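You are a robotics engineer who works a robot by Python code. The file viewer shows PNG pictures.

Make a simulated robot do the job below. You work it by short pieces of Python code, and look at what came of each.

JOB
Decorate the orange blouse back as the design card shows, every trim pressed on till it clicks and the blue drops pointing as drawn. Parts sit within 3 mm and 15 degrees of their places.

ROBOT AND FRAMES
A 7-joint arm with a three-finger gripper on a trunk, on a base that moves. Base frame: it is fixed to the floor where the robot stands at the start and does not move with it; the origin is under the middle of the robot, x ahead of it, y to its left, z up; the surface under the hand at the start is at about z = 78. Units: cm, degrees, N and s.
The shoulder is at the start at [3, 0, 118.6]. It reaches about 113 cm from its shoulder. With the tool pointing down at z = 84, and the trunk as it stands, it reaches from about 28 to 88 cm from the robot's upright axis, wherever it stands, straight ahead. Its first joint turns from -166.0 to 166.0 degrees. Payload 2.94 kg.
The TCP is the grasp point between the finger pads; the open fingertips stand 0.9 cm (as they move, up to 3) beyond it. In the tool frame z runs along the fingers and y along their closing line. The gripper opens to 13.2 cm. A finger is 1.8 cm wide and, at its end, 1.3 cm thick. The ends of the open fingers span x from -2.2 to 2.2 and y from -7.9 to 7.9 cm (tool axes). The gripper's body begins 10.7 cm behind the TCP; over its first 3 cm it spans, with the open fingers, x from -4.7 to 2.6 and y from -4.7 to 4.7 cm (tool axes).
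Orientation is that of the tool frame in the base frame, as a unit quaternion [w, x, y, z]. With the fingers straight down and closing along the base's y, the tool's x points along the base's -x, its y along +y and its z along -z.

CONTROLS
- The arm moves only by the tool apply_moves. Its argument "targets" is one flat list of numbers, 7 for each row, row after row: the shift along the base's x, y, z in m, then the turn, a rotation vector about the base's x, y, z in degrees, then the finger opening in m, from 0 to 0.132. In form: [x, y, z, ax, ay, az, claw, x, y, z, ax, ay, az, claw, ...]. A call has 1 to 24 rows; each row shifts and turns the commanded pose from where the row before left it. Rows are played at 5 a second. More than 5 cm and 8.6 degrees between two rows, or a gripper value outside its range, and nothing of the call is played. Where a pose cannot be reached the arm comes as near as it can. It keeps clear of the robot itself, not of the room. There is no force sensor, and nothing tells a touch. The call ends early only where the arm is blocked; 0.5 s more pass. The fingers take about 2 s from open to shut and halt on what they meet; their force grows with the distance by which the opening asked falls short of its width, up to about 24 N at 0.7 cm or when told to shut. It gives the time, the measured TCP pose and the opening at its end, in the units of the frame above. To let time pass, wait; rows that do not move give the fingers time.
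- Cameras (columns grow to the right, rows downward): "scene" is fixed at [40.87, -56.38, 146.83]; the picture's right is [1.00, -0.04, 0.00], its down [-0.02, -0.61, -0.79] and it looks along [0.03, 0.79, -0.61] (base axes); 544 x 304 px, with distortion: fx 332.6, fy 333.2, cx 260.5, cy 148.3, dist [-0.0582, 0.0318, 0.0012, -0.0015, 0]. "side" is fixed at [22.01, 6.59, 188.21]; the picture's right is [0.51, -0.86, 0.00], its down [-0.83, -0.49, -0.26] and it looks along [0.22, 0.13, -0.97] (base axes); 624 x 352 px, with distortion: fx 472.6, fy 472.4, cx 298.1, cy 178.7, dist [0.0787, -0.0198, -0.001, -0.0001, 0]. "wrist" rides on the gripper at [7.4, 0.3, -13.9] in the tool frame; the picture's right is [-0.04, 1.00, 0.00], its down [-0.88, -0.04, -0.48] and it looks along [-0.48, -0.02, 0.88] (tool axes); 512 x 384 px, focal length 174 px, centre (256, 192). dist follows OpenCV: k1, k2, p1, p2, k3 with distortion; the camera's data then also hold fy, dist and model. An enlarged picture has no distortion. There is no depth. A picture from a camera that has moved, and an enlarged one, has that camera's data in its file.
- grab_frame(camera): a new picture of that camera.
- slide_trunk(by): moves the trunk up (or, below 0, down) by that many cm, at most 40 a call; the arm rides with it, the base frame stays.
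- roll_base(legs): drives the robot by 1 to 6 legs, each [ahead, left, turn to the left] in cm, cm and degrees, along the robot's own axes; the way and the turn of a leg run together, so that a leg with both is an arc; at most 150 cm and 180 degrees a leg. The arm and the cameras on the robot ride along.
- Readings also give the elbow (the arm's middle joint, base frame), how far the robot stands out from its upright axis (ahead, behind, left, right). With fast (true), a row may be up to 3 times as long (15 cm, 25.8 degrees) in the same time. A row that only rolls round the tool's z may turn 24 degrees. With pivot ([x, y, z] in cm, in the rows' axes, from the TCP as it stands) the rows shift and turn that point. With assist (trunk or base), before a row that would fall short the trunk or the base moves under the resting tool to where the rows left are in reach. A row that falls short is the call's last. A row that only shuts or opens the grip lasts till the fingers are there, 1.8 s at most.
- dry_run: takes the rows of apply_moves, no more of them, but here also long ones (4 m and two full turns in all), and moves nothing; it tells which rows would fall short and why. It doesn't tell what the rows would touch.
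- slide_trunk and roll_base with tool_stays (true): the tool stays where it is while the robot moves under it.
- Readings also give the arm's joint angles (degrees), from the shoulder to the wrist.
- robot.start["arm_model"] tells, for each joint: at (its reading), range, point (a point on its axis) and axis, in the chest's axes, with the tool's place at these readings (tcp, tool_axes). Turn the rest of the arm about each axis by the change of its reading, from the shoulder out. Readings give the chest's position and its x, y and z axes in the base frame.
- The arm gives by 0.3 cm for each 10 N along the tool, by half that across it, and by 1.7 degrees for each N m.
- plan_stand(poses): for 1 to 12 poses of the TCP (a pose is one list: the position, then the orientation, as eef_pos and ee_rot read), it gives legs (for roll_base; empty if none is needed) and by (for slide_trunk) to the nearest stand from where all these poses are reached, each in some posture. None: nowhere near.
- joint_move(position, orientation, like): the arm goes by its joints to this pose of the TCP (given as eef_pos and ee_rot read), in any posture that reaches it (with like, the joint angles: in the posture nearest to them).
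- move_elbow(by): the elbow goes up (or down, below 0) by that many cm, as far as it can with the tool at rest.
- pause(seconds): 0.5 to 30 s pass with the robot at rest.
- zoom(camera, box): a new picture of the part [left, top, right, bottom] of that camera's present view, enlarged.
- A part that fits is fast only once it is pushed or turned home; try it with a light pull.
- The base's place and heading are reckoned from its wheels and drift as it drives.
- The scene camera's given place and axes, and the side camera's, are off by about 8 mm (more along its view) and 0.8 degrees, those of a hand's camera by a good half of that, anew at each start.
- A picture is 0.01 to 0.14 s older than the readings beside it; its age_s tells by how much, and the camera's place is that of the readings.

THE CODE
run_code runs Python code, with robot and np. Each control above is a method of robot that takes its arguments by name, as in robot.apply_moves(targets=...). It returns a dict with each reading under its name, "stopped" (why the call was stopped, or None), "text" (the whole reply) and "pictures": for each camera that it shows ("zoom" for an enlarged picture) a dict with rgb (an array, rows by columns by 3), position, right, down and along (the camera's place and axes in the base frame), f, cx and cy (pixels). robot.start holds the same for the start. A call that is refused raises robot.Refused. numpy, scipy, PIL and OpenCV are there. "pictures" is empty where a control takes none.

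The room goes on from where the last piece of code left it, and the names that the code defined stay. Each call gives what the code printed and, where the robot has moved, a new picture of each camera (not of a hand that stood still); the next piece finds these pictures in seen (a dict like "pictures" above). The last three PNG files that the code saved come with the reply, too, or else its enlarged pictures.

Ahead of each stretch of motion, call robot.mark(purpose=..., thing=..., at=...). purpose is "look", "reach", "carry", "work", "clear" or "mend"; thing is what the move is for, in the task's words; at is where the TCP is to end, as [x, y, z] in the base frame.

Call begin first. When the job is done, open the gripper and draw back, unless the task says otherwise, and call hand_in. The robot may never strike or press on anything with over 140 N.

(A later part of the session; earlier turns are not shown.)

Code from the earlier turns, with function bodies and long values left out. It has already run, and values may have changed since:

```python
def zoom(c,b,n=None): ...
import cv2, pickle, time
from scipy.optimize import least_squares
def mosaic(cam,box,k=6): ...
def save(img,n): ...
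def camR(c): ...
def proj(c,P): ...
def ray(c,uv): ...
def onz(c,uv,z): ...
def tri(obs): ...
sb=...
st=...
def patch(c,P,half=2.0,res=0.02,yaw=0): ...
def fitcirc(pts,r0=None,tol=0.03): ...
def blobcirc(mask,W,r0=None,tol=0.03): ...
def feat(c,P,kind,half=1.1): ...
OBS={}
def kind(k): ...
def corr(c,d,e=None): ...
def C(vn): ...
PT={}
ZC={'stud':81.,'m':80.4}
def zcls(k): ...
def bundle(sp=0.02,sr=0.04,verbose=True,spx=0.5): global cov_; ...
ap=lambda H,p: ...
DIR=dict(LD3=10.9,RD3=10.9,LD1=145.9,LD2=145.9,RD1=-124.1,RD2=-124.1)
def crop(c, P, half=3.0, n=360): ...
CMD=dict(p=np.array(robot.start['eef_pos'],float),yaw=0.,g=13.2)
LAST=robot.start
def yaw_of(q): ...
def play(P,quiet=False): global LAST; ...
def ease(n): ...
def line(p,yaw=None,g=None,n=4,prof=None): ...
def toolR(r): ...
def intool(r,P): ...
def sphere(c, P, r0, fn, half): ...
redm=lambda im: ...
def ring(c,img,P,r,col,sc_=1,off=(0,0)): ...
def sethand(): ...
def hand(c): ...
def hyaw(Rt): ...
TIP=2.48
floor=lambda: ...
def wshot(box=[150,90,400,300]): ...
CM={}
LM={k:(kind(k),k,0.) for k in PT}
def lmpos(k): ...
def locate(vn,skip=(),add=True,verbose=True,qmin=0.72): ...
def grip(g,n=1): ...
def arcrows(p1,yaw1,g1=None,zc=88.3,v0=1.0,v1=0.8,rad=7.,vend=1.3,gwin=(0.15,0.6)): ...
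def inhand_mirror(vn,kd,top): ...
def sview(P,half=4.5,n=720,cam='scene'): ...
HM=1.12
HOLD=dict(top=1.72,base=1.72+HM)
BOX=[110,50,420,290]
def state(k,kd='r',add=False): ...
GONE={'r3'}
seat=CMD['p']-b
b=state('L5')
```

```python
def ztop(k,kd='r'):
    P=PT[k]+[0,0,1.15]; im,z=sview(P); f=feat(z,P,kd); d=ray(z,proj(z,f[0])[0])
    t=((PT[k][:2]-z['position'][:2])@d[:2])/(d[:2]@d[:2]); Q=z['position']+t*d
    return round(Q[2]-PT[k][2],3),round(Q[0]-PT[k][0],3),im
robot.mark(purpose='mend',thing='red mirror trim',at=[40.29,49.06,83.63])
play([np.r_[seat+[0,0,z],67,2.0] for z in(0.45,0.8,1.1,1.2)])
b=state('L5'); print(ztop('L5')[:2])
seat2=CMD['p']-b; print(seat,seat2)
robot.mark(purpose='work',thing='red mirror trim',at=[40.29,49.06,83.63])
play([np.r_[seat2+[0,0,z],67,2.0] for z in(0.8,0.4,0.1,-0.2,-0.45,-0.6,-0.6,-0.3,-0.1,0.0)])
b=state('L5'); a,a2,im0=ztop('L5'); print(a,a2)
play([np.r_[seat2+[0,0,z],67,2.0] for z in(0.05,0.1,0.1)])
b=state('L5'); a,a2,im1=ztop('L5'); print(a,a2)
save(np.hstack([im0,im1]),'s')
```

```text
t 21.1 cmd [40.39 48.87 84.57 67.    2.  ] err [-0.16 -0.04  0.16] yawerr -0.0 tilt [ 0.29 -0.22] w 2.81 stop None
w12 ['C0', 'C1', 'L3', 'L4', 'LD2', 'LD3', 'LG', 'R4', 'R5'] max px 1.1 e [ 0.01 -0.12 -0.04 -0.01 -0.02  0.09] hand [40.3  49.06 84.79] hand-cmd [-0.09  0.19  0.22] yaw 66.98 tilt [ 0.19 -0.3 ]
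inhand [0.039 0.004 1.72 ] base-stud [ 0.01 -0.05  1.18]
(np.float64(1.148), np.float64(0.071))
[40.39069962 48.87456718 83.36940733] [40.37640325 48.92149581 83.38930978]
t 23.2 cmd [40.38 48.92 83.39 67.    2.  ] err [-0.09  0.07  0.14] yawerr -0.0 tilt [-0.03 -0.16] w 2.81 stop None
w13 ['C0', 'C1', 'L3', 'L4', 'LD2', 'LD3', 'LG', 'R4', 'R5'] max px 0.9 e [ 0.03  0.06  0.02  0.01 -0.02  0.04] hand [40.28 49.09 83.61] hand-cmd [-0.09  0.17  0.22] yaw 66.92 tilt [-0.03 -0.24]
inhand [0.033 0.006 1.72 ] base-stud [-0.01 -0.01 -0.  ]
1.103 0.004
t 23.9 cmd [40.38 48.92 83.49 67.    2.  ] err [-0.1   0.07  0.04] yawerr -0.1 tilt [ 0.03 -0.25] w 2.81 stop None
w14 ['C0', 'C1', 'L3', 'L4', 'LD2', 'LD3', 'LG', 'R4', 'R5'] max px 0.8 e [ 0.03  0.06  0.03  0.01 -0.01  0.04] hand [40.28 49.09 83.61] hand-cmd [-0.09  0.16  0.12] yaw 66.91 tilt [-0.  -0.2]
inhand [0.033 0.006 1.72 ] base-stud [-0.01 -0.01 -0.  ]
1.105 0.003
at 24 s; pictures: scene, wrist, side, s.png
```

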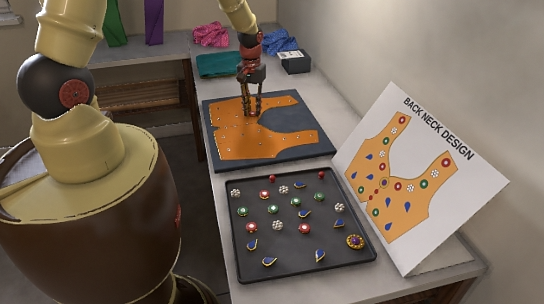

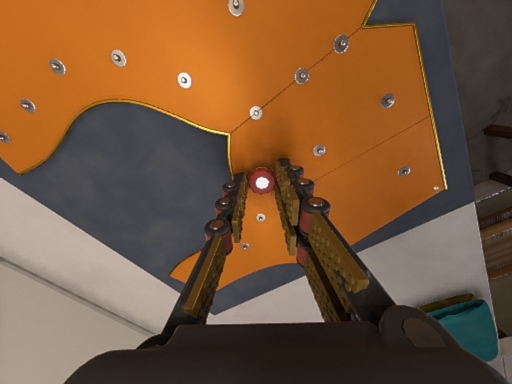

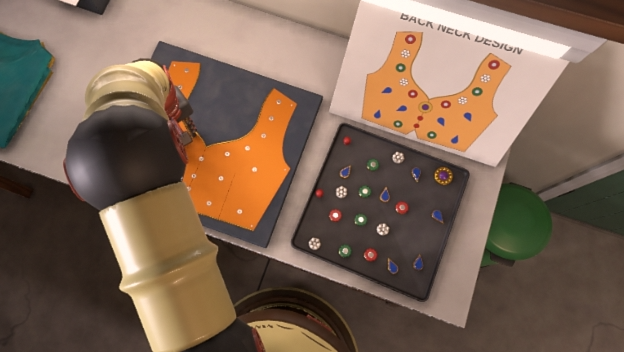

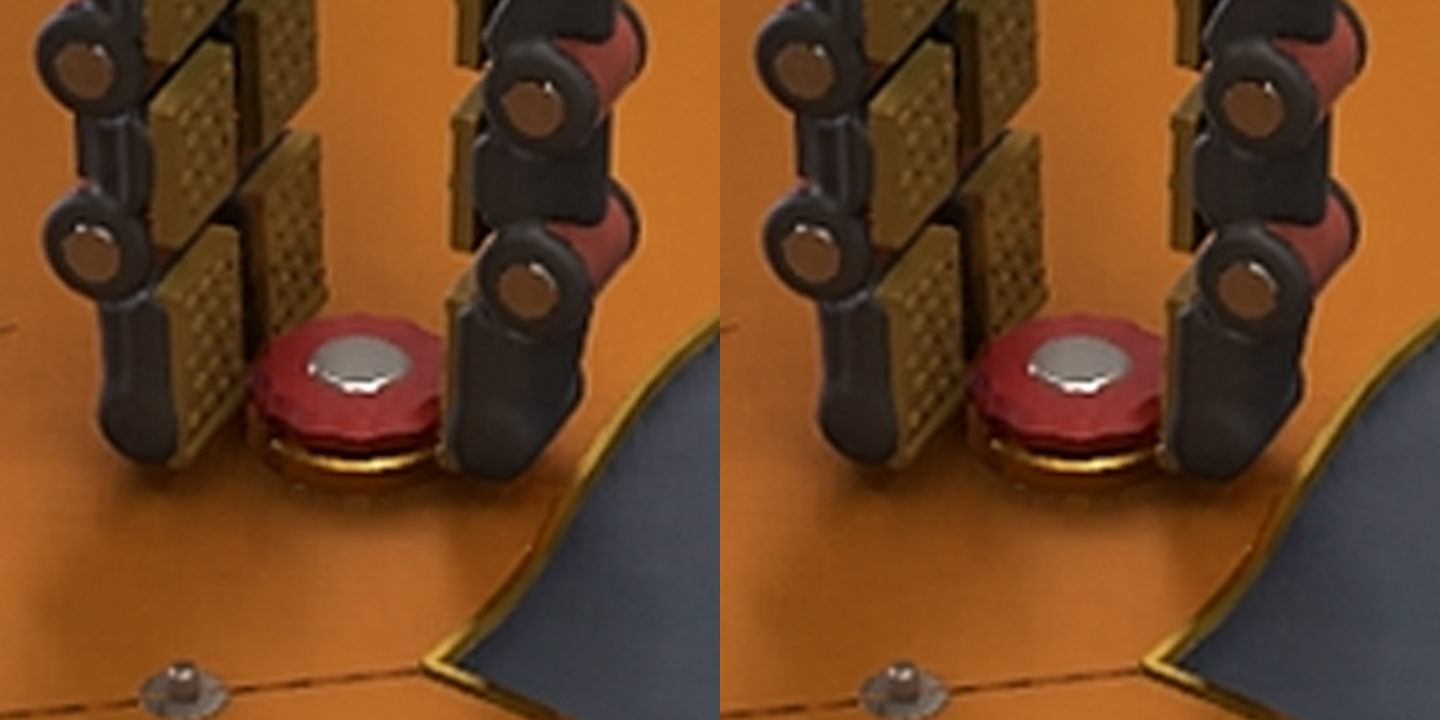

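```python
play([np.r_[seat2+[0,0,z],67,2.0] for z in(0.15,0.18,0.18)])
b=state('L5'); a,a2,im1=ztop('L5'); print(a,a2)
save(np.hstack([im0,im1]),'s')
```

```text
t 24.6 cmd [40.38 48.92 83.57 67.    2.  ] err [-0.1   0.07 -0.04] yawerr -0.1 tilt [ 0.03 -0.25] w 2.81 stop None
w15 ['C0', 'C1', 'L3', 'L4', 'LD2', 'LD3', 'LG', 'R4', 'R5'] max px 1.0 e [ 0.04  0.06  0.02  0.   -0.03  0.04] hand [40.28 49.09 83.61] hand-cmd [-0.1   0.16  0.04] yaw 66.89 tilt [ 0.06 -0.21]
inhand [0.033 0.004 1.72 ] base-stud [-0.01 -0.01 -0.  ]
1.107 0.004
at 25 s; pictures: scene, wrist, side, s.png
```

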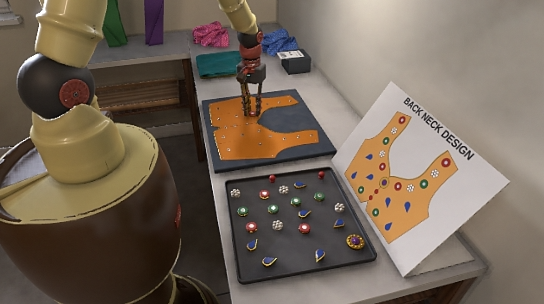

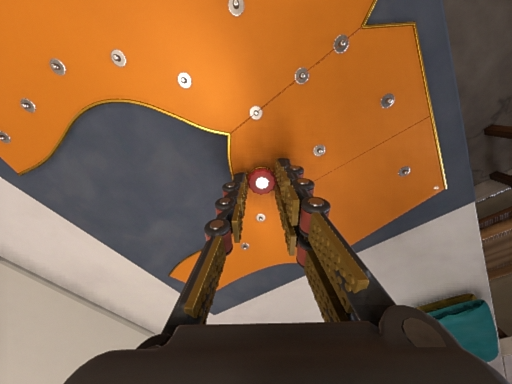

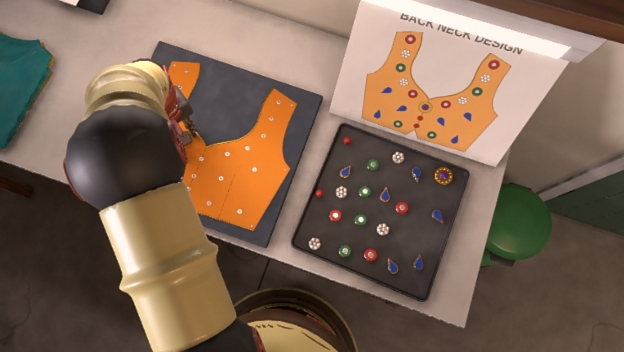

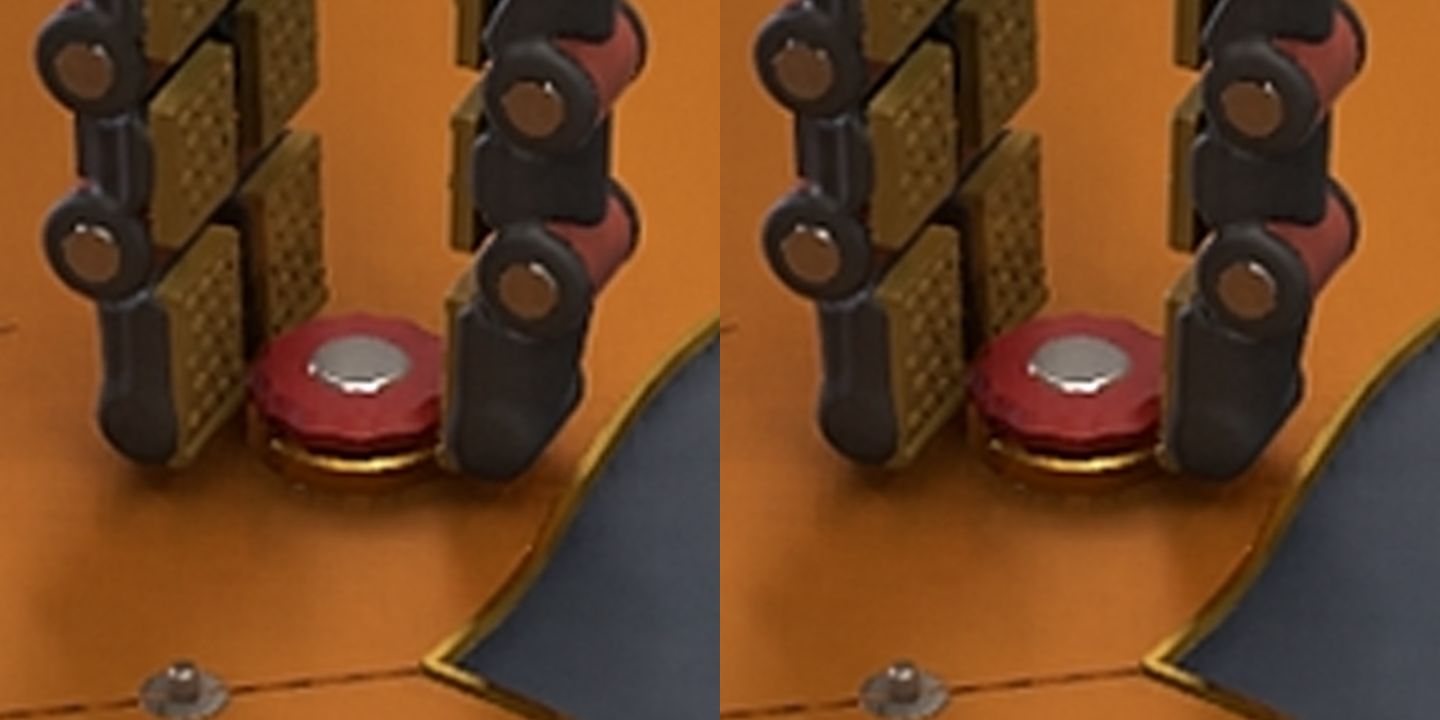

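```python
for vn in['w8']:
    for k in [k for (a,k) in OBS if a==vn and k=='R4']: OBS.pop((vn,k))
bundle(sp=0.08,sr=0.07,verbose=False); sethand(); print(ZC)
for vn in['w0','w1','w2','w4','w8']: print(vn,(hand(C(vn))[0]-(CM[vn]['p'] if vn in CM else {'w0':np.array(robot.start['eef_pos']),'w1':np.array([48.56,-8.73,88.5])}[vn])).round(2))
def biggest(m,n):
    m=cv2.morphologyEx(m.astype(np.uint8),cv2.MORPH_CLOSE,np.ones((7,7),np.uint8)); m=cv2.morphologyEx(m,cv2.MORPH_OPEN,np.ones((3,3),np.uint8))
    cs,_=cv2.findContours(m,cv2.RETR_EXTERNAL,cv2.CHAIN_APPROX_NONE)
    cs=[c for c in cs if cv2.contourArea(c)>800]
    if not cs: return None
    return max(cs,key=lambda c:cv2.pointPolygonTest(c,(n/2,n/2),True))[:,0]
def trimfeat(c,B,ty):
    """B: guess of base centre (tray-floor level). returns base centre, direction, quality"""
    B=np.array(B,float)
    if ty in('r','g'):
        f=feat(c,B+[0,0,0.97],ty,1.25); return f[0]-[0,0,0.97],None,(round(f[1],2),round(f[2],2))
    if ty=='b':
        P=B+[0,0,1.3]; u,r,q=sphere(c,P,0.9,lambda im:(im[...,0]-im[...,1])/(im.sum(-1)+1)>0.2 if BG[0]=='tray' else ((im[...,1]-im[...,2])/(im[...,0]+1)<0.1)&((im[...,0]-im[...,1])/(im.sum(-1)+1)>0.15),1.6)
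        return onz(c,u,P[2])-[0,0,1.3],None,(round(r,2),round(q,2))
    h={'d':0.87,'gold':1.05,'p':0.0}[ty]
    im,W=patch(c,B+[0,0,h],2.6); im=cv2.GaussianBlur(im,(0,0),1.0).astype(float); R,G,Bl=im[...,0],im[...,1],im[...,2]; s=R+G+Bl+1; n=len(im)
    if ty=='d':
        p=biggest((Bl-R)/s>0.07,n); p=W[p[:,1],p[:,0],:2]; hull=cv2.convexHull(p.astype(np.float32))[:,0]
        cen,r,q=fitcirc(p,0.9,0.03); d=np.linalg.norm(p-cen,axis=1); tip=p[d>d.max()-0.5].mean(0)
        return np.r_[cen,B[2]],np.degrees(np.arctan2(*(tip-cen)[::-1])),(round(r,2),round(q,2),round(d.max(),2))
    if ty=='gold':
        p=biggest(((Bl-G)/s>0.05)&((R-G)/s>0.0),n); p=W[p[:,1],p[:,0],:2]; cen,r,q=fitcirc(p,1.05,0.04)
        return np.r_[cen,B[2]],None,(round(r,2),round(q,2))
    if ty=='p':
        bg=np.percentile(s,20); m=(s>bg*1.35+20)&((R-Bl)/s<0.16) if BG[0]=='tray' else ((R-Bl)/s<0.2)&(s>230)
        p=biggest(m,n); p=W[p[:,1],p[:,0],:2]; u=c['position'][:2]-B[:2]; u/=np.linalg.norm(u)
        v=p-B[:2]; p=p[(v@u)/np.linalg.norm(v,axis=1)>0.45]
        o=least_squares(lambda x:(np.linalg.norm(p-x,axis=1)-1.3)/0.02,B[:2],loss='cauchy')
        return np.r_[o.x,B[2]],None,(round(float((abs(o.fun)<2).mean()),2),)
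BG=['tray']
st.update(d1=(366,353),d2=(799,348),d3=(610,499),d4=(922,605),d5=(660,935),d6=(810,912))
ty=lambda k:'gold' if k=='gold' else k[0]
TB={};TD={}
for k in st:
    if k=='r3': continue
    h={'r':.97,'g':.97,'d':.87,'gold':1.3,'p':.83,'b':1.3}[ty(k)]
    B=onz(C('st'),st[k],floor()+h)-[0,0,h]; out=[]
    for vn in['st','sc','w0','w1','w2']:
        c=C(vn); u=proj(c,B)[0]; H_,W_=c['rgb'].shape[:2]
        if not(60<u[0]<W_-60 and 60<u[1]<H_-60): continue
        try:
            b,d,q=trimfeat(c,B,ty(k)); out.append((vn,(b-B)[:2].round(2).tolist(),None if d is None else round(d,1),[float(x) for x in q]))
            if vn=='st': TB[k]=b; TD[k]=d
        except Exception as e: pass
    if ty(k) not in 'rg': print(k,B.round(2),out)
save(np.zeros((8,8,3),np.uint8),'s')
```

```text
{'stud': np.float64(80.8020481781788), 'm': np.float64(80.11700647859936)}
w0 [-0.    0.11  0.11]
w1 [-0.22  0.17  0.26]
w2 [-0.21  0.14  0.23]
w4 [-0.13  0.2   0.15]
w8 [-0.11  0.15  0.27]
p1 [62.78  3.06 79.15] [('st', [0.02, 0.04], None, [1.0]), ('sc', [0.05, 0.23], None, [0.32]), ('w0', [-0.05, 0.17], None, [0.49]), ('w1', [-1.03, -1.12], None, [0.6]), ('w2', [-0.03, -0.0], None, [0.38])]
p2 [48.39 10.62 79.15] [('st', [0.01, 0.01], None, [1.0]), ('sc', [-0.07, 0.35], None, [0.36]), ('w0', [-0.03, 0.24], None, [0.33]), ('w1', [-0.85, -0.42], None, [0.46]), ('w2', [-0.0, 0.41], None, [0.59])]
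p3 [45.6  -1.97 79.15] [('st', [-0.0, 0.01], None, [1.0]), ('sc', [0.01, 0.27], None, [0.38]), ('w0', [-0.04, 0.1], None, [0.94]), ('w1', [1.8, -2.72], None, [0.14]), ('w2', [2.24, -1.31], None, [0.23])]
p4 [34.65  9.92 79.15] [('st', [0.01, 0.01], None, [1.0]), ('sc', [-0.16, 0.39], None, [0.29]), ('w0', [-0.09, 0.2], None, [1.0]), ('w1', [-0.14, 0.3], None, [1.0])]
b1 [60.   15.62 79.15] [('st', [0.0, 0.05], None, [0.92, 0.73]), ('sc', [0.03, 0.02], None, [0.89, 0.74]), ('w0', [0.01, 0.01], None, [0.88, 0.72]), ('w1', [0.02, 0.02], None, [0.9, 0.76])]
b2 [45.38 14.84 79.15] [('st', [-0.03, 0.01], None, [0.93, 0.81]), ('sc', [-0.01, 0.01], None, [0.91, 0.66]), ('w0', [0.0, 0.03], None, [0.9, 0.68]), ('w1', [-0.72, -1.7], None, [0.3, 0.27])]
gold [64.03 -8.15 79.15] [('st', [0.07, -0.01], None, [1.07, 1.0]), ('sc', [0.08, -0.08], None, [1.1, 0.9]), ('w0', [0.04, -0.03], None, [1.08, 1.0]), ('w1', [0.02, -0.02], None, [1.12, 0.81])]
d1 [52.74 12.22 79.15] [('st', [-0.02, 0.01], np.float64(-6.9), [0.84, 0.56, 1.92]), ('sc', [0.05, 0.09], np.float64(-7.8), [0.98, 0.46, 1.91]), ('w0', [0.04, 0.06], np.float64(-7.1), [0.92, 0.57, 1.92]), ('w1', [0.03, 0.08], np.float64(-7.0), [0.98, 0.5, 1.95])]
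d2 [61.58 -2.23 79.15] [('st', [0.13, 0.02], np.float64(-146.5), [0.87, 0.55, 1.96]), ('sc', [-0.04, 0.15], np.float64(-116.9), [1.05, 0.41, 1.57]), ('w0', [0.13, 0.05], np.float64(-146.0), [0.87, 0.54, 1.99])]
d3 [52.46  1.27 79.15] [('st', [0.02, -0.0], np.float64(20.8), [0.85, 0.57, 1.94]), ('sc', [0.03, -0.01], np.float64(25.0), [0.87, 0.42, 2.01]), ('w0', [0.01, 0.0], np.float64(21.0), [0.85, 0.56, 1.95]), ('w1', [0.0, -0.01], np.float64(24.0), [0.86, 0.45, 2.03]), ('w2', [0.18, -0.0], np.float64(26.9), [1.04, 0.43, 1.89])]
d4 [ 54.91 -10.93  79.15] [('st', [0.07, -0.07], np.float64(-117.7), [0.88, 0.57, 1.97]), ('sc', [0.07, -0.04], np.float64(-117.0), [0.85, 0.35, 1.97]), ('w0', [0.07, -0.05], np.float64(-117.8), [0.86, 0.56, 1.97]), ('w1', [0.07, -0.04], np.float64(-118.1), [0.88, 0.56, 2.01]), ('w2', [0.1, -0.03], np.float64(-118.5), [0.89, 0.53, 2.02])]
d5 [38.79 -8.13 79.15] [('st', [0.07, 0.01], np.float64(53.6), [0.86, 0.55, 1.97]), ('sc', [0.06, -0.02], np.float64(56.6), [0.84, 0.46, 2.03]), ('w0', [0.06, 0.03], np.float64(53.7), [0.87, 0.55, 1.99]), ('w1', [0.06, 0.03], np.float64(53.7), [0.88, 0.55, 1.99]), ('w2', [0.06, 0.07], np.float64(54.2), [0.92, 0.57, 1.97])]
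d6 [ 42.39 -12.53  79.15] [('st', [0.03, -0.01], np.float64(17.7), [0.87, 0.56, 1.96]), ('sc', [0.04, -0.0], np.float64(20.0), [0.88, 0.49, 1.93]), ('w0', [0.01, 0.01], np.float64(17.7), [0.87, 0.58, 1.96]), ('w1', [0.01, 0.01], np.float64(17.9), [0.88, 0.58, 1.98]), ('w2', [0.01, 0.0], np.float64(17.8), [0.88, 0.57, 2.0])]
at 25 s; pictures: s.png
```

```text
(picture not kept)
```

```python
from scipy.ndimage import map_coordinates, gaussian_filter
from scipy.optimize import minimize
def pearlfit(c,B,rng=0.3):
    B=np.array(B,float); P=B+[0,0,0.83]; half=2.2; n=221
    im,_=crop(c,P,half,n); g=np.log(gaussian_filter(im.astype(float)[...,2],1.0)+15)
    a=P-c['position']; D=np.linalg.norm(a); a/=D; r=np.cross(a,[0,0,1.]); r/=np.linalg.norm(r); d=np.cross(a,r)
    t=np.linspace(0,2*np.pi,36,endpoint=False); U=np.c_[np.cos(t),np.sin(t)]
    def score(x,rp=0.435,rr=0.87):
        th=x[2]+np.arange(6)*np.pi/3; Q=np.vstack([[x[0],x[1],0],np.c_[x[0]+rr*np.cos(th),x[1]+rr*np.sin(th),0*th]])
        s=D/(D+Q@a); uv=np.c_[Q@r,Q@d]*s[:,None]
        f=lambda k:map_coordinates(g,((uv[:,None,:]+U[None]*k*s[:,None,None])[...,::-1].reshape(-1,2).T+half)/0.02,order=1)
        return -np.clip(f(rp-0.07)-f(rp+0.03),-0.15,0.25).mean()
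    best=min(((score([x,y,th]),x,y,th) for x in np.arange(-rng,rng+.01,.1) for y in np.arange(-rng,rng+.01,.1) for th in np.arange(0,1.04,0.13)))
    o=minimize(score,best[1:],method='Nelder-Mead',options=dict(initial_simplex=np.array(best[1:])+np.vstack([np.zeros(3),np.eye(3)*0.05])))
    return B+[o.x[0],o.x[1],0],None,(round(-o.fun,3),round(np.degrees(o.x[2])%60,1))
_tf=trimfeat
def trimfeat(c,B,ty_): return pearlfit(c,B) if ty_=='p' else _tf(c,B,ty_)
for k,vs in dict(p1=['st'],p2=['st','sc','w0'],p3=['st','sc','w0'],p4=['st','sc','w0','w1']).items():
    print(k,[(vn,)+(lambda o:((o[0]-TB[k])[:2].round(2).tolist(),[float(x) for x in o[2]]))(trimfeat(C(vn),TB[k],'p')) for vn in vs])
for k in TB:
    if ty(k) in 'rg': TB[k]=PT[k]-[0,0,0.97]
RAD={'r':1.45,'g':1.45,'p':1.32,'d':1.12,'b':0.9,'gold':2.08}
WID={'r':2.84,'g':2.84,'p':2.6,'d':2.15,'b':1.75,'gold':4.1}
def discs(xy,t,dr=None):
    o=[(xy[:2],RAD[t])]
    if t=='d':
        u=np.array([np.cos(np.radians(dr)),np.sin(np.radians(dr))]); o+=[(xy[:2]+u*s,1.12*(1-s/2.4)) for s in(0.8,1.5,2.0,2.4)]
    return o
walls=[[onz(C('st'),u,floor())[:2] for u in w] for w in[((345,95),(70,770)),((375,80),(1090,355)),((70,790),(830,1105)),((865,1085),(1110,380))]]
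wallp=[(a+(b-a)*s,0.0) for a,b in walls for s in np.linspace(0,1,120)]
def clear(xy,yaw,w,obs):
    c,s=np.cos(np.radians(yaw)),np.sin(np.radians(yaw)); Q=np.array([o[0] for o in obs])-xy[:2]; R=np.array([o[1] for o in obs])
    X=Q@[c,s]; Y=Q@[-s,c]; out=9
    for hx,y0,y1 in[(2.2,w/2,w/2+1.35),(0.9,-w/2-1.35,-w/2)]:
        out=min(out,(np.hypot(np.maximum(abs(X)-hx,0),np.maximum(np.maximum(y0-Y,Y-y1),0))-R).min())
    return out
SEQ=[('p4','L4'),('p2','L2'),('p1','R2'),('p3','R4'),('d4','RD1'),('d2','RD2'),('d5','LD2'),('d3','LD1'),('d1','LD3'),('d6','RD3'),('b2','C2'),('b1','C1'),('gold','C0'),('g2','L3'),('g1','R3'),('g4','LG'),('g3','RG'),('r2','L1'),('r1','R1'),('r4','R5')]
def plan(SEQ,y0=67,placed={'L5':'r'}):
    placed=dict(placed); left=[a for a,_ in SEQ]; Y=np.arange(-60,151,3.); st_=[(0,[],y0)]
    for a,b in SEQ:
        left.remove(a); t=ty(a)
        ot=wallp+[d for k in left for d in discs(TB[k],ty(k),TD[k])]
        ob=[d for k in sb if k!=b for d in(discs(PT[k],placed[k],DIR.get(k)) if k in placed else[(PT[k][:2],0.25)])]
        if t=='d':
            dl=(DIR[b]-TD[a]+180)%360-180; opts=[(y,y+dl) for y in TD[a]+np.array([-180,0,180]) if -100<y<150 and -100<y+dl<170]
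        else: opts=[(y,y) for y in Y]
        new=[]
        for yp,yq in opts:
            c1=clear(TB[a],yp,WID[t]+1.2,ot); c2=clear(PT[b],yq,WID[t]+0.9,ob)
            pen=200*max(0,0.9-c1)+200*max(0,0.7-c2)+0.02*abs(yq-50)
            cst,path,_=min(((c+abs(yp-yl),p,0) for c,p,yl in st_),key=lambda x:x[0])
            new.append((cst+pen,path+[(a,b,round(float(yp),1),round(float(yq),1),round(c1,2),round(c2,2))],yq))
        st_=new; placed[b]=t
    return min(st_,key=lambda x:x[0])
cst,PLAN,_=plan(SEQ); print(cst)
for p in PLAN: print([x if isinstance(x,str) else float(x) for x in p], round(np.linalg.norm(TB[p[0]][:2]-PT[p[1]][:2])))
```

```text
p1 [('st', [-0.03, 0.01], [0.148, 41.5])]
p2 [('st', [-0.03, 0.05], [0.128, 29.9]), ('sc', [-0.02, -0.14], [0.121, 27.7]), ('w0', [-0.05, -0.07], [0.109, 28.4])]
p3 [('st', [-0.02, 0.01], [0.155, 13.2]), ('sc', [-0.02, -0.1], [0.113, 13.1]), ('w0', [-0.06, 0.02], [0.13, 13.7])]
p4 [('st', [-0.04, 0.01], [0.15, 48.6]), ('sc', [-0.03, -0.14], [0.126, 46.4]), ('w0', [-0.02, -0.06], [0.12, 49.2]), ('w1', [0.02, -0.16], [0.13, 48.4])]
1294.567814220068
['p4', 'L4', 51.0, 51.0, 0.0, 2.16] 44
['p2', 'L2', 33.0, 33.0, 0.87, 2.07] 47
['p1', 'R2', 24.0, 24.0, 0.71, 2.21] 32
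['p3', 'R4', 63.0, 63.0, 0.89, 1.47] 37
['d4', 'RD1', 62.3, 55.9, 1.51, 2.69] 44
['d2', 'RD2', 33.5, 55.9, 1.19, 2.6] 46
['d5', 'LD2', 53.6, 145.9, 0.0, 2.59] 57
['d3', 'LD1', 20.8, 145.9, 0.08, 2.7] 57
['d1', 'LD3', -6.9, 10.9, 1.09, 4.1] 49
['d6', 'RD3', 17.7, 10.9, 1.0, 3.14] 42
['b2', 'C2', 9.0, 9.0, 0.56, 1.38] 31
['b1', 'C1', 12.0, 12.0, 0.0, 0.78] 37
['gold', 'C0', 24.0, 24.0, 0.84, 0.74] 58
['g2', 'L3', 24.0, 24.0, 3.44, 2.41] 51
['g1', 'R3', 12.0, 12.0, 4.41, 0.73] 27
['g4', 'LG', 3.0, 3.0, 0.9, 1.85] 45
['g3', 'RG', 6.0, 6.0, 0.95, 1.8] 36
['r2', 'L1', 6.0, 6.0, 2.77, 2.16] 51
['r1', 'R1', 6.0, 6.0, 8.53, 1.92] 39
['r4', 'R5', -12.0, -12.0, 2.32, 0.76] 41
at 25 s; pictures: none, as the robot has not moved
```

```python
def drawplan(PLAN,extra=1.2):
    cen=np.array([50,1.5,floor()+0.3]); half=20; res=0.03
    im,W=patch(C('st'),cen,half,res); im=(255*(im/255.)**0.6).astype(np.uint8)
    px=lambda p:(int((cen[1]+half-p[1])/res),int((cen[0]+half-p[0])/res))
    for a,b in walls: cv2.line(im,px(a),px(b),(0,255,255),1)
    for a,b,yp,*_ in PLAN:
        w=WID[ty(a)]+extra; c,s=np.cos(np.radians(yp)),np.sin(np.radians(yp))
        for hx,y0,y1 in[(2.2,w/2,w/2+1.35),(0.9,-w/2-1.35,-w/2)]:
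            q=[TB[a][:2]+[c*x-s*y,s*x+c*y] for x,y in[(-hx,y0),(hx,y0),(hx,y1),(-hx,y1)]]
            cv2.polylines(im,[np.array([px(p) for p in q])],True,(255,255,0),1,cv2.LINE_AA)
        cv2.putText(im,a,px(TB[a]),0,0.7,(255,255,255),2)
    save(im,'plan')
drawplan(PLAN); print(np.round(walls,1))
```

```text
[[[ 62.   18.3]
  [ 32.9  13.9]]

 [[ 63.1  17.5]
  [ 67.5 -12.3]]

 [[ 32.3  13.5]
  [ 36.7 -16.5]]

 [[ 38.  -17.3]
  [ 67.  -13.4]]]
at 25 s; pictures: plan.png
```

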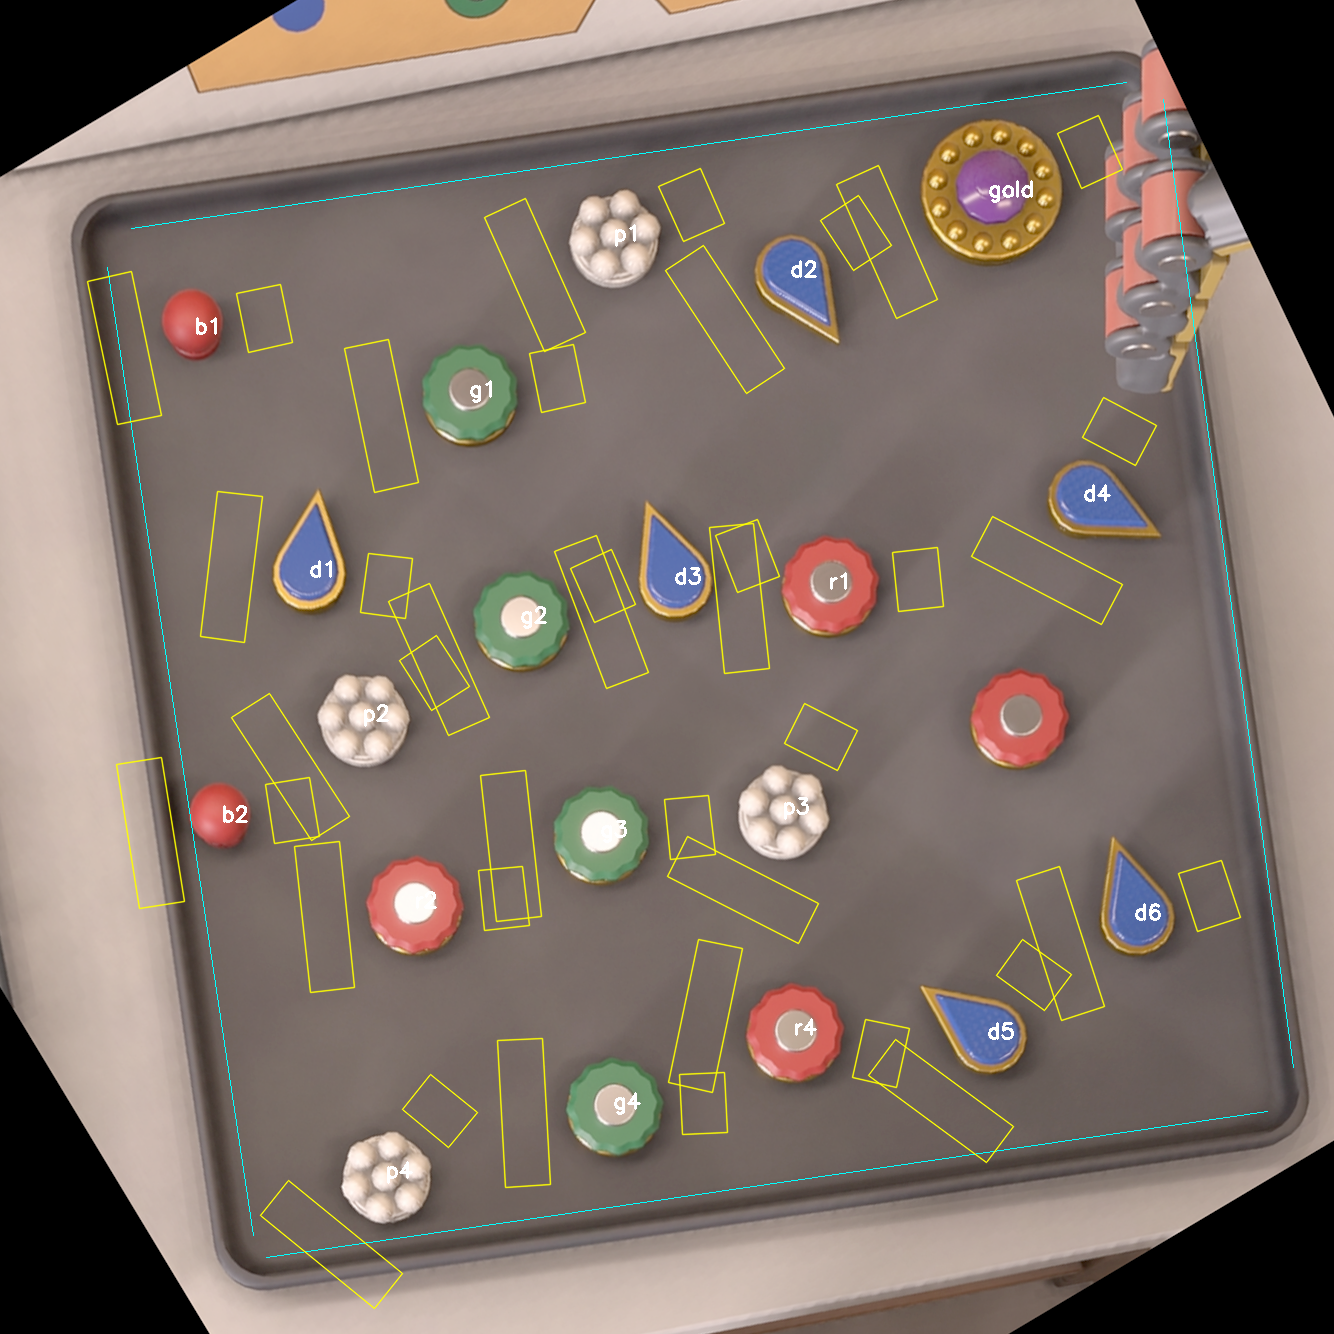

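```python
ims=[]
for P in [TB['b2'],TB['p4'],TB['b1']]:
    row=[]
    for vn in['st','sc','w0']:
        im,W=patch(C(vn),np.r_[P[:2],floor()],5,0.025,yaw=8.6); im=(255*(im/255.)**0.55).astype(np.uint8)
        for i in range(0,401,40): im[i,:6]=(255,255,0); im[:6,i]=(255,255,0); im[i,197:204]=(0,255,255); im[197:204,i]=(0,255,255)
        row.append(im)
        d=P-C(vn)['position']; cs,sn=np.cos(np.radians(8.6)),np.sin(np.radians(8.6)); print(vn,'shift per cm height (along, left)',(np.array([d[0]*cs+d[1]*sn,-d[0]*sn+d[1]*cs])/-d[2]).round(3))
    ims.append(np.hstack(row))
save(np.vstack(ims),'s')
```

```text
st shift per cm height (along, left) [0.228 0.04 ]
sc shift per cm height (along, left) [0.234 1.03 ]
w0 shift per cm height (along, left) [0.133 0.765]
st shift per cm height (along, left) [0.124 0.01 ]
sc shift per cm height (along, left) [0.068 0.981]
w0 shift per cm height (along, left) [-0.153  0.682]
st shift per cm height (along, left) [0.361 0.027]
sc shift per cm height (along, left) [0.449 1.009]
w0 shift per cm height (along, left) [0.504 0.73 ]
at 25 s; pictures: s.png
```

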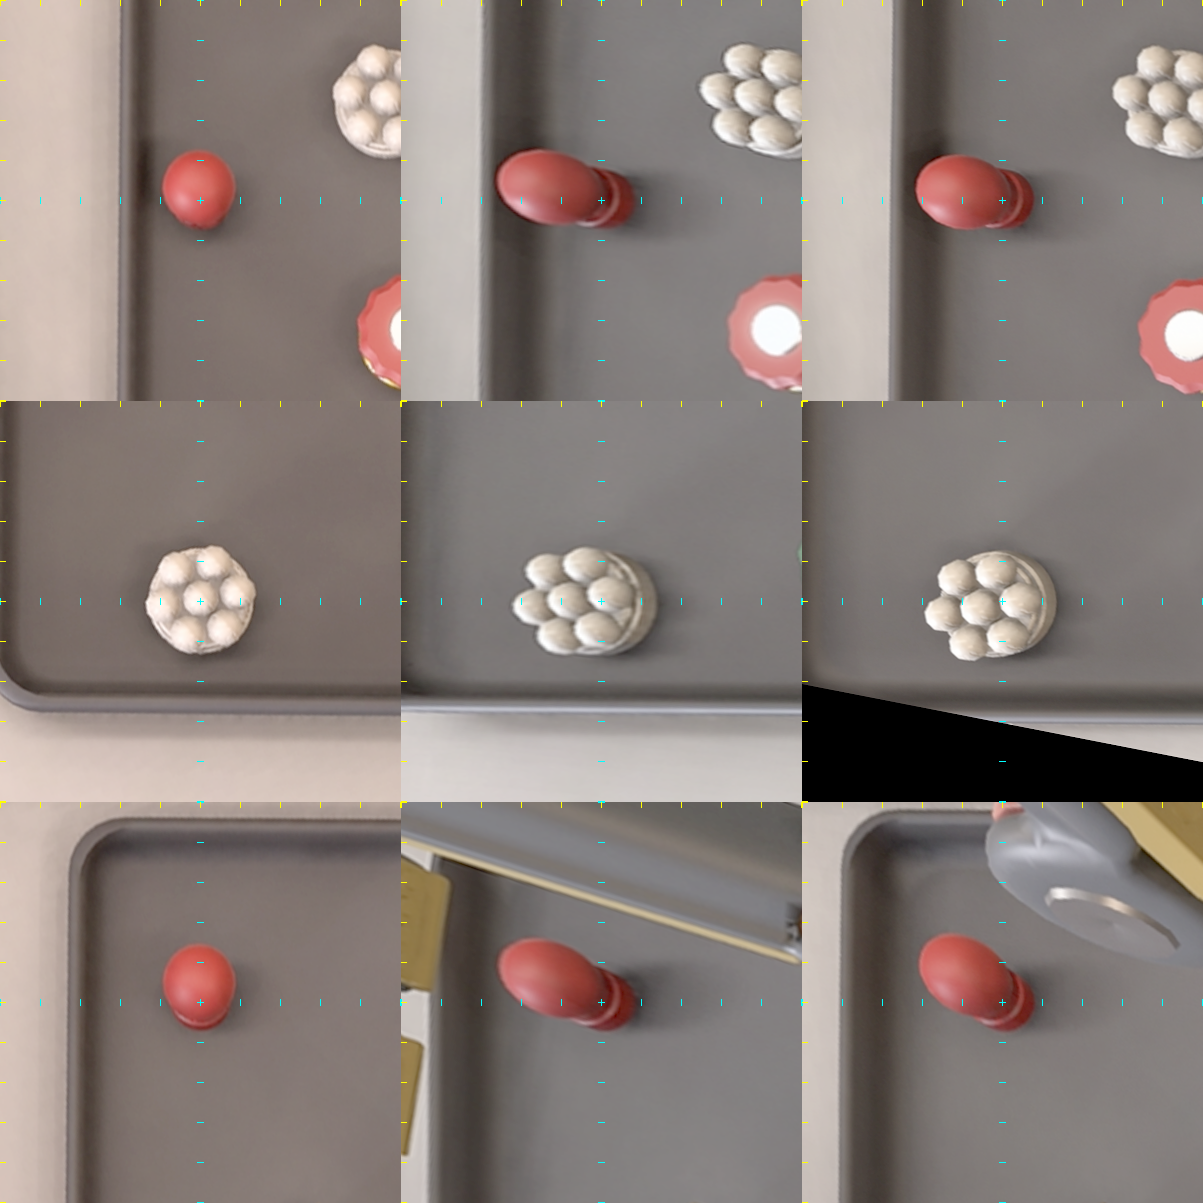

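```python
def pearl2(c,B,rng=0.3):
    b,_,q=pearlfit(c,np.array(B)-[0,0,0.12],rng); return b+[0,0,0.12],None,q
def trimfeat(c,B,ty_): return pearl2(c,B) if ty_=='p' else _tf(c,B,ty_)
for k in['p1','p2','p3','p4']: TB[k]=trimfeat(C('st'),TB[k],'p')[0]
TB['b1'][:2]=[60.02,15.64]; TB['b2'][:2]=[45.37,14.86]; TB['gold'][:2]=[64.08,-8.17]
e1=np.array([np.cos(np.radians(8.5)),np.sin(np.radians(8.5))]); e2=np.array([-e1[1],e1[0]])
WL=[(e2,TB['b2'][:2]@e2+1.7),(e1,TB['b1'][:2]@e1+3.95),(-e1,-TB['p4'][:2]@e1+2.45),(-e2,-np.array([38,-17.3])@e2+0.25)]
print([round(w[1],2) for w in WL], TB['b1'][:2]@e2-WL[0][1])
def wallclear(xy,yaw,w):
    c,s=np.cos(np.radians(yaw)),np.sin(np.radians(yaw))
    q=np.array([xy[:2]+[c*x-s*y,s*x+c*y] for hx,y0,y1 in[(2.2,w/2,w/2+1.35),(0.9,-w/2-1.35,-w/2)] for x in(-hx,hx) for y in(y0,y1)])
    return min((d-q@n).min() for n,d in WL)
PRE={'r':1.1,'g':1.1,'p':1.1,'d':1.1,'b':0.9,'gold':1.1}
XO={'b2':-0.35}   # hand shift along the yaw direction, away from the rim
def gpos(a,yaw): return TB[a][:2]+XO.get(a,0)*np.array([np.cos(np.radians(yaw)),np.sin(np.radians(yaw))])
def plan(SEQ,y0=67,placed={'L5':'r'}):
    placed=dict(placed); left=[a for a,_ in SEQ]; Y=np.arange(-60,151,3.); S=[(0,[],y0)]
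    for a,b in SEQ:
        left.remove(a); t=ty(a)
        ot=[(np.array([0,0.]),0)]+[d for k in left for d in discs(TB[k],ty(k),TD[k])]
        ob=[d for k in sb if k!=b for d in(discs(PT[k],placed[k],DIR.get(k)) if k in placed else[(PT[k][:2],0.25)])]
        f1=lambda y:min(clear(gpos(a,y),y,WID[t]+PRE[t],ot),wallclear(gpos(a,y),y,WID[t]+PRE[t]),wallclear(gpos(a,y),y,WID[t]))
        f2=lambda y:min(clear(PT[b],y,WID[t]+0.9,ob),clear(PT[b],y,WID[t],ob))
        if t=='d':
            dl=(DIR[b]-TD[a]+180)%360-180; opts=[(y,y+dl,f1(y),f2(y+dl)) for y in TD[a]+np.array([-180,0,180]) if -100<y<150 and -100<y+dl<170]
        else:
            F1=[f1(y) for y in Y]; F2=[f2(y) for y in Y]; opts=[(y,z,u,v) for y,u in zip(Y,F1) for z,v in zip(Y,F2)]
        best={}; arr={}
        for yp,yq,c1,c2 in opts:
            if yp not in arr: arr[yp]=min(((c+abs(yp-yl),p) for c,p,yl in S),key=lambda x:x[0])
            cst=arr[yp][0]+1.05*abs(yq-yp)+(400*max(0,0.65-c1)+400*max(0,0.6-c2))+0.02*abs(yq-50)
            if yq not in best or cst<best[yq][0]: best[yq]=(cst,arr[yp][1]+[(a,b,round(float(yp),1),round(float(yq),1),round(float(c1),2),round(float(c2),2))],yq)
        S=list(best.values()); placed[b]=t
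    return min(S,key=lambda x:x[0])
SEQ=[('p2','L2'),('p4','L4'),('p1','R2'),('p3','R4'),('r1','R1'),('d4','RD1'),('d2','RD2'),('d5','LD2'),('b2','C2'),('d3','LD1'),('b1','C1'),('d1','LD3'),('d6','RD3'),('gold','C0'),('g2','L3'),('g1','R3'),('g4','LG'),('g3','RG'),('r2','L1'),('r4','R5')]
cst,PLAN,_=plan(SEQ); print(cst)
for p in PLAN: print(p)
save(np.zeros((8,8,3),np.uint8),'s')
```

```text
[np.float64(9.69), np.float64(65.62), np.float64(-33.27), np.float64(22.98)] -3.0939754996265014
1279.3645043936192
('p2', 'L2', 51.0, 51.0, 0.86, 1.34)
('p4', 'L4', -6.0, 6.0, 0.65, 0.63)
('p1', 'R2', 21.0, 21.0, 1.16, 2.24)
('p3', 'R4', 21.0, 21.0, 0.69, 1.12)
('r1', 'R1', 57.0, 36.0, 0.64, 0.65)
('d4', 'RD1', 62.3, 55.9, 1.49, 2.46)
('d2', 'RD2', 33.5, 55.9, 1.24, 2.6)
('d5', 'LD2', 53.6, 145.9, 0.3, 2.59)
('b2', 'C2', 117.0, 69.0, 0.22, 0.61)
('d3', 'LD1', 20.8, 145.9, 0.3, 2.47)
('b1', 'C1', 96.0, 6.0, 0.78, 0.69)
('d1', 'LD3', -6.9, 10.9, 1.94, 4.1)
('d6', 'RD3', 17.7, 10.9, 1.22, 3.14)
('gold', 'C0', 0.0, -3.0, 0.69, 0.61)
('g2', 'L3', -3.0, -3.0, 3.04, 1.08)
('g1', 'R3', -3.0, -3.0, 4.25, 1.22)
('g4', 'LG', -3.0, -3.0, 1.05, 1.95)
('g3', 'RG', -3.0, -3.0, 0.7, 1.89)
('r2', 'L1', -3.0, -3.0, 3.35, 2.26)
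('r4', 'R5', -9.0, -9.0, 3.07, 0.62)
at 25 s; pictures: s.png
```

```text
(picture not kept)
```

```python
SEQ=[('p2','L2'),('p4','L4'),('p1','R2'),('p3','R4'),('r1','R1'),('g2','L3'),('d4','RD1'),('d2','RD2'),('d5','LD2'),('b2','C2'),('d3','LD1'),('b1','C1'),('d1','LD3'),('d6','RD3'),('gold','C0'),('g1','R3'),('g4','LG'),('g3','RG'),('r2','L1'),('r4','R5')]
cst,PLAN,_=plan(SEQ); print(PLAN); PL={p[0]:p for p in PLAN}
NAME={'r':'red mirror trim','g':'green mirror trim','p':'pearl cluster trim','d':'blue drop','b':'red bead','gold':'gold brooch'}
LM.pop('r3',None); LM['L5']=('r','L5',1.105)
fl=lambda v:[round(float(x),2) for x in v]
J={}   # record of the job in hand
OFFS={'tray':np.array([-0.2,0.15,0.25]),'bl':np.array([-0.11,0.18,0.18])}
def look(skip=(),add=False,box=[130,62,400,285]):
    vn=wshot(box); p,Rt=locate(vn,skip=skip,add=add); return vn,p,Rt
def thumb(vn,P,half=4.,n=400): return patch(C(vn),P,half,2*half/(n-1),yaw=hyaw(hand(C(vn))[1])+180)[0]
def release(a,b,w=None):
    robot.mark(purpose='clear',thing=NAME[ty(a)],at=fl(CMD['p']+OFFS['bl']))
    grip((LAST['gripper_width'] if w is None else w)+0.95)
    vn,p,Rt=look(skip=[b]); 
    if 'pull' in J: print('rise on release',(p-J['pull']).round(3))
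    return vn,p
def reach(a,hover=0.):
    _,b,yp,yq,c1,c2=PL[a]; t=ty(a); tip=J.get('tipz',{}).get(a) or {'b':0.7}.get(t,0.22)
    tgt=np.r_[gpos(a,yp),floor()+tip+TIP]; J.clear(); J.update(a=a,b=b,t=t,tgt=tgt,yp=yp,yq=yq)
    robot.mark(purpose='reach',thing=NAME[t],at=fl(tgt))
    play(arcrows(tgt+[0,0,hover]-OFFS['tray'],yp,WID[t]+PRE[t],v0=1.3,v1=max(0.5,1.5-hover)))
    vn,p,Rt=look(add=True); OFFS['tray']=p-CMD['p']; BG[0]='tray'
    B,d,q=trimfeat(C(vn),TB[a],t); J.update(B=B,d=d,vn=vn,p=p)
    print('trim seen',(B-TB[a]).round(2),d,q,'hand-target',(p-tgt).round(2))
    return vn
J['pull']=hand(C('w15'))[0]
vn,p=release('r3','L5'); print(ztop('L5')[:2]); i0=thumb(vn,PT['L5']+[0,0,1])
vn=reach('p2'); save(np.hstack([i0,thumb(vn,TB['p2']+[0,0,.7])]),'s')
```

```text
[('p2', 'L2', 51.0, 51.0, 0.86, 1.34), ('p4', 'L4', -6.0, 6.0, 0.65, 0.63), ('p1', 'R2', 21.0, 21.0, 1.16, 2.24), ('p3', 'R4', 21.0, 21.0, 0.69, 1.12), ('r1', 'R1', 57.0, 36.0, 0.64, 0.65), ('g2', 'L3', 51.0, 51.0, 0.79, 1.43), ('d4', 'RD1', 62.3, 55.9, 1.49, 2.46), ('d2', 'RD2', 33.5, 55.9, 1.24, 2.6), ('d5', 'LD2', 53.6, 145.9, 0.3, 2.59), ('b2', 'C2', 117.0, 69.0, 0.22, 0.61), ('d3', 'LD1', 20.8, 145.9, 3.03, 2.47), ('b1', 'C1', 96.0, 6.0, 0.78, 0.69), ('d1', 'LD3', -6.9, 10.9, 1.94, 4.1), ('d6', 'RD3', 17.7, 10.9, 1.22, 3.14), ('gold', 'C0', 0.0, -3.0, 0.69, 0.61), ('g1', 'R3', -3.0, -3.0, 4.25, 1.22), ('g4', 'LG', -3.0, -3.0, 1.05, 1.95), ('g3', 'RG', -3.0, -3.0, 0.7, 1.89), ('r2', 'L1', -3.0, -3.0, 3.35, 2.26), ('r4', 'R5', -9.0, -9.0, 3.07, 0.62)]
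t 25.7 cmd [40.38 48.92 83.57 67.    3.76] err [-0.09  0.04 -0.03] yawerr -0.0 tilt [-0.03 -0.16] w 3.75 stop None
w16 ['C0', 'C1', 'L3', 'L4', 'LD2', 'LG', 'R5'] max px 0.4 e [-0.07 -0.06 -0.08  0.03  0.04  0.01] hand [40.22 49.07 83.75] hand-cmd [-0.16  0.15  0.18] yaw 66.97 tilt [-0.05 -0.22]
rise on release [-0.05  -0.009  0.112]
(np.float64(1.099), np.float64(-0.002))
t 28.9 cmd [48.6  10.53 81.6  51.    3.7 ] err [-0.21  0.2   0.1 ] yawerr 0.08 tilt [-0.21 -0.1 ] w 3.75 stop None
w17 ['g1', 'g2', 'g3', 'r2'] max px 0.6 e [-0.   -0.13 -0.05  0.04  0.02  0.02] hand [48.42 10.73 81.84] hand-cmd [-0.18  0.2   0.24] yaw 50.98 tilt [-0.22 -0.03]
trim seen [0.   0.02 0.  ] None (np.float64(0.114), np.float64(31.6)) hand-target [ 0.02  0.05 -0.01]
at 29 s; pictures: scene, wrist, side, s.png
```

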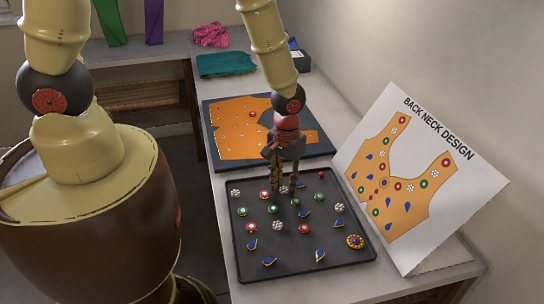

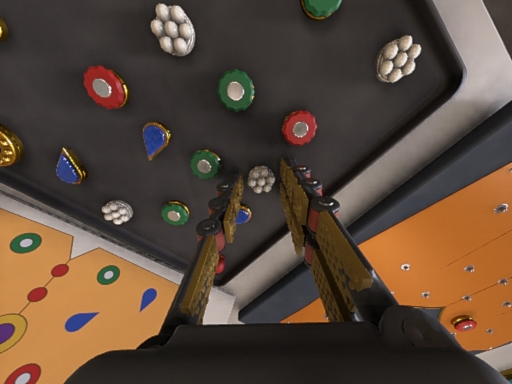

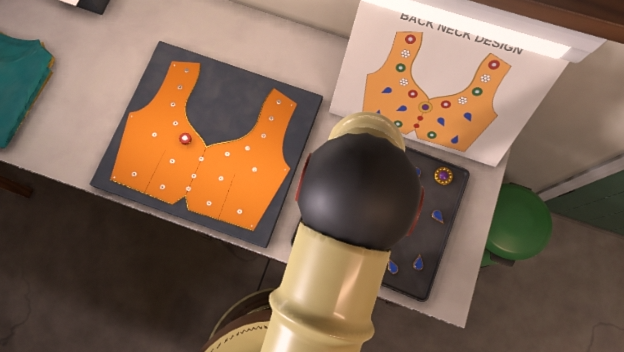

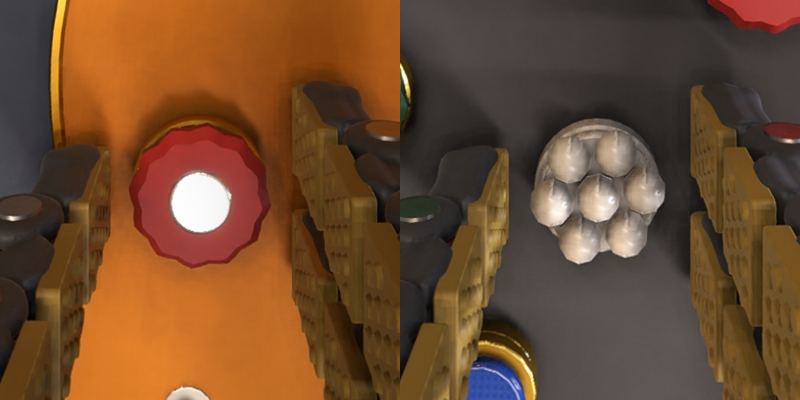

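```python
SEAT={t:0.135 for t in RAD}
def inhand(vn):
    c=C(vn); p,Rt=hand(c); BG[0]='bl'
    B,d,q=trimfeat(c,p+Rt@J['h'],J['t']); return B,d,q,(B-p)@Rt
def take(hov=1.3):
    a,b,t=J['a'],J['b'],J['t']
    grip(max(WID[t]-0.9,0.5)); J['w']=LAST['gripper_width']
    assert abs(J['w']-WID[t])<0.35,('width',J['w'])
    LM.pop(a,None)
    p,Rt=hand(C(J['vn'])); h=(J['B']-p)@Rt; h[1]=0; J['h']=h
    yq=J['yq']
    if t=='d': yq=CMD['yaw']+(DIR[b]-J['d']+180)%360-180
    c,s=np.cos(np.radians(yq)),np.sin(np.radians(yq))
    tgt=PT[b]+[c*h[0],s*h[0],SEAT[t]+h[2]]
    robot.mark(purpose='carry',thing=NAME[t],at=fl(tgt))
    play(arcrows(tgt+[0,0,hov]-OFFS['bl'],yq))
    return athover()
def athover():
    b,t=J['b'],J['t']
    vn,p,Rt=look(skip=[b],add=False); OFFS['bl']=p-CMD['p']
    B,d,q,h=inhand(vn); J['go']=PT[b]+[0,0,SEAT[t]]-B; J['dd']=0 if d is None else (DIR[b]-d+180)%360-180; J['hov']=p; J['hv']=vn
    print('in hand',h.round(2),'was',J['h'].round(2),q,'to go',J['go'].round(2),'turn',round(J['dd'],1),'w',LAST['gripper_width'])
    J['h']=h; return thumb(vn,B+[0,0,.7])
i0=take(); save(np.hstack([i0,sview(PT[J['b']]+[0,0,1.5],4,400)[0]]),'s')
```

```text
t 29.8 cmd [48.6  10.53 81.6  51.    1.7 ] err [-0.23  0.19  0.14] yawerr 0.08 tilt [-0.21 -0.1 ] w 2.67 stop None
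t 33.2 cmd [50.98 57.71 84.75 51.    1.7 ] err [ 0.22  0.19 -0.01] yawerr 0.08 tilt [-0.21 -0.1 ] w 2.67 stop None
w18 ['L3', 'L4'] max px 0.2 e [ 0.09 -0.02 -0.05  0.01  0.01  0.02] hand [51.1  57.91 84.91] hand-cmd [0.12 0.2  0.16] yaw 51.0 tilt [-0.16 -0.19]
in hand [0.02 0.02 2.69] was [0.03 0.   2.69] (np.float64(0.129), np.float64(29.7)) to go [-0.21 -0.03 -1.28] turn 0 w 2.67
at 33 s; pictures: scene, wrist, side, s.png
```

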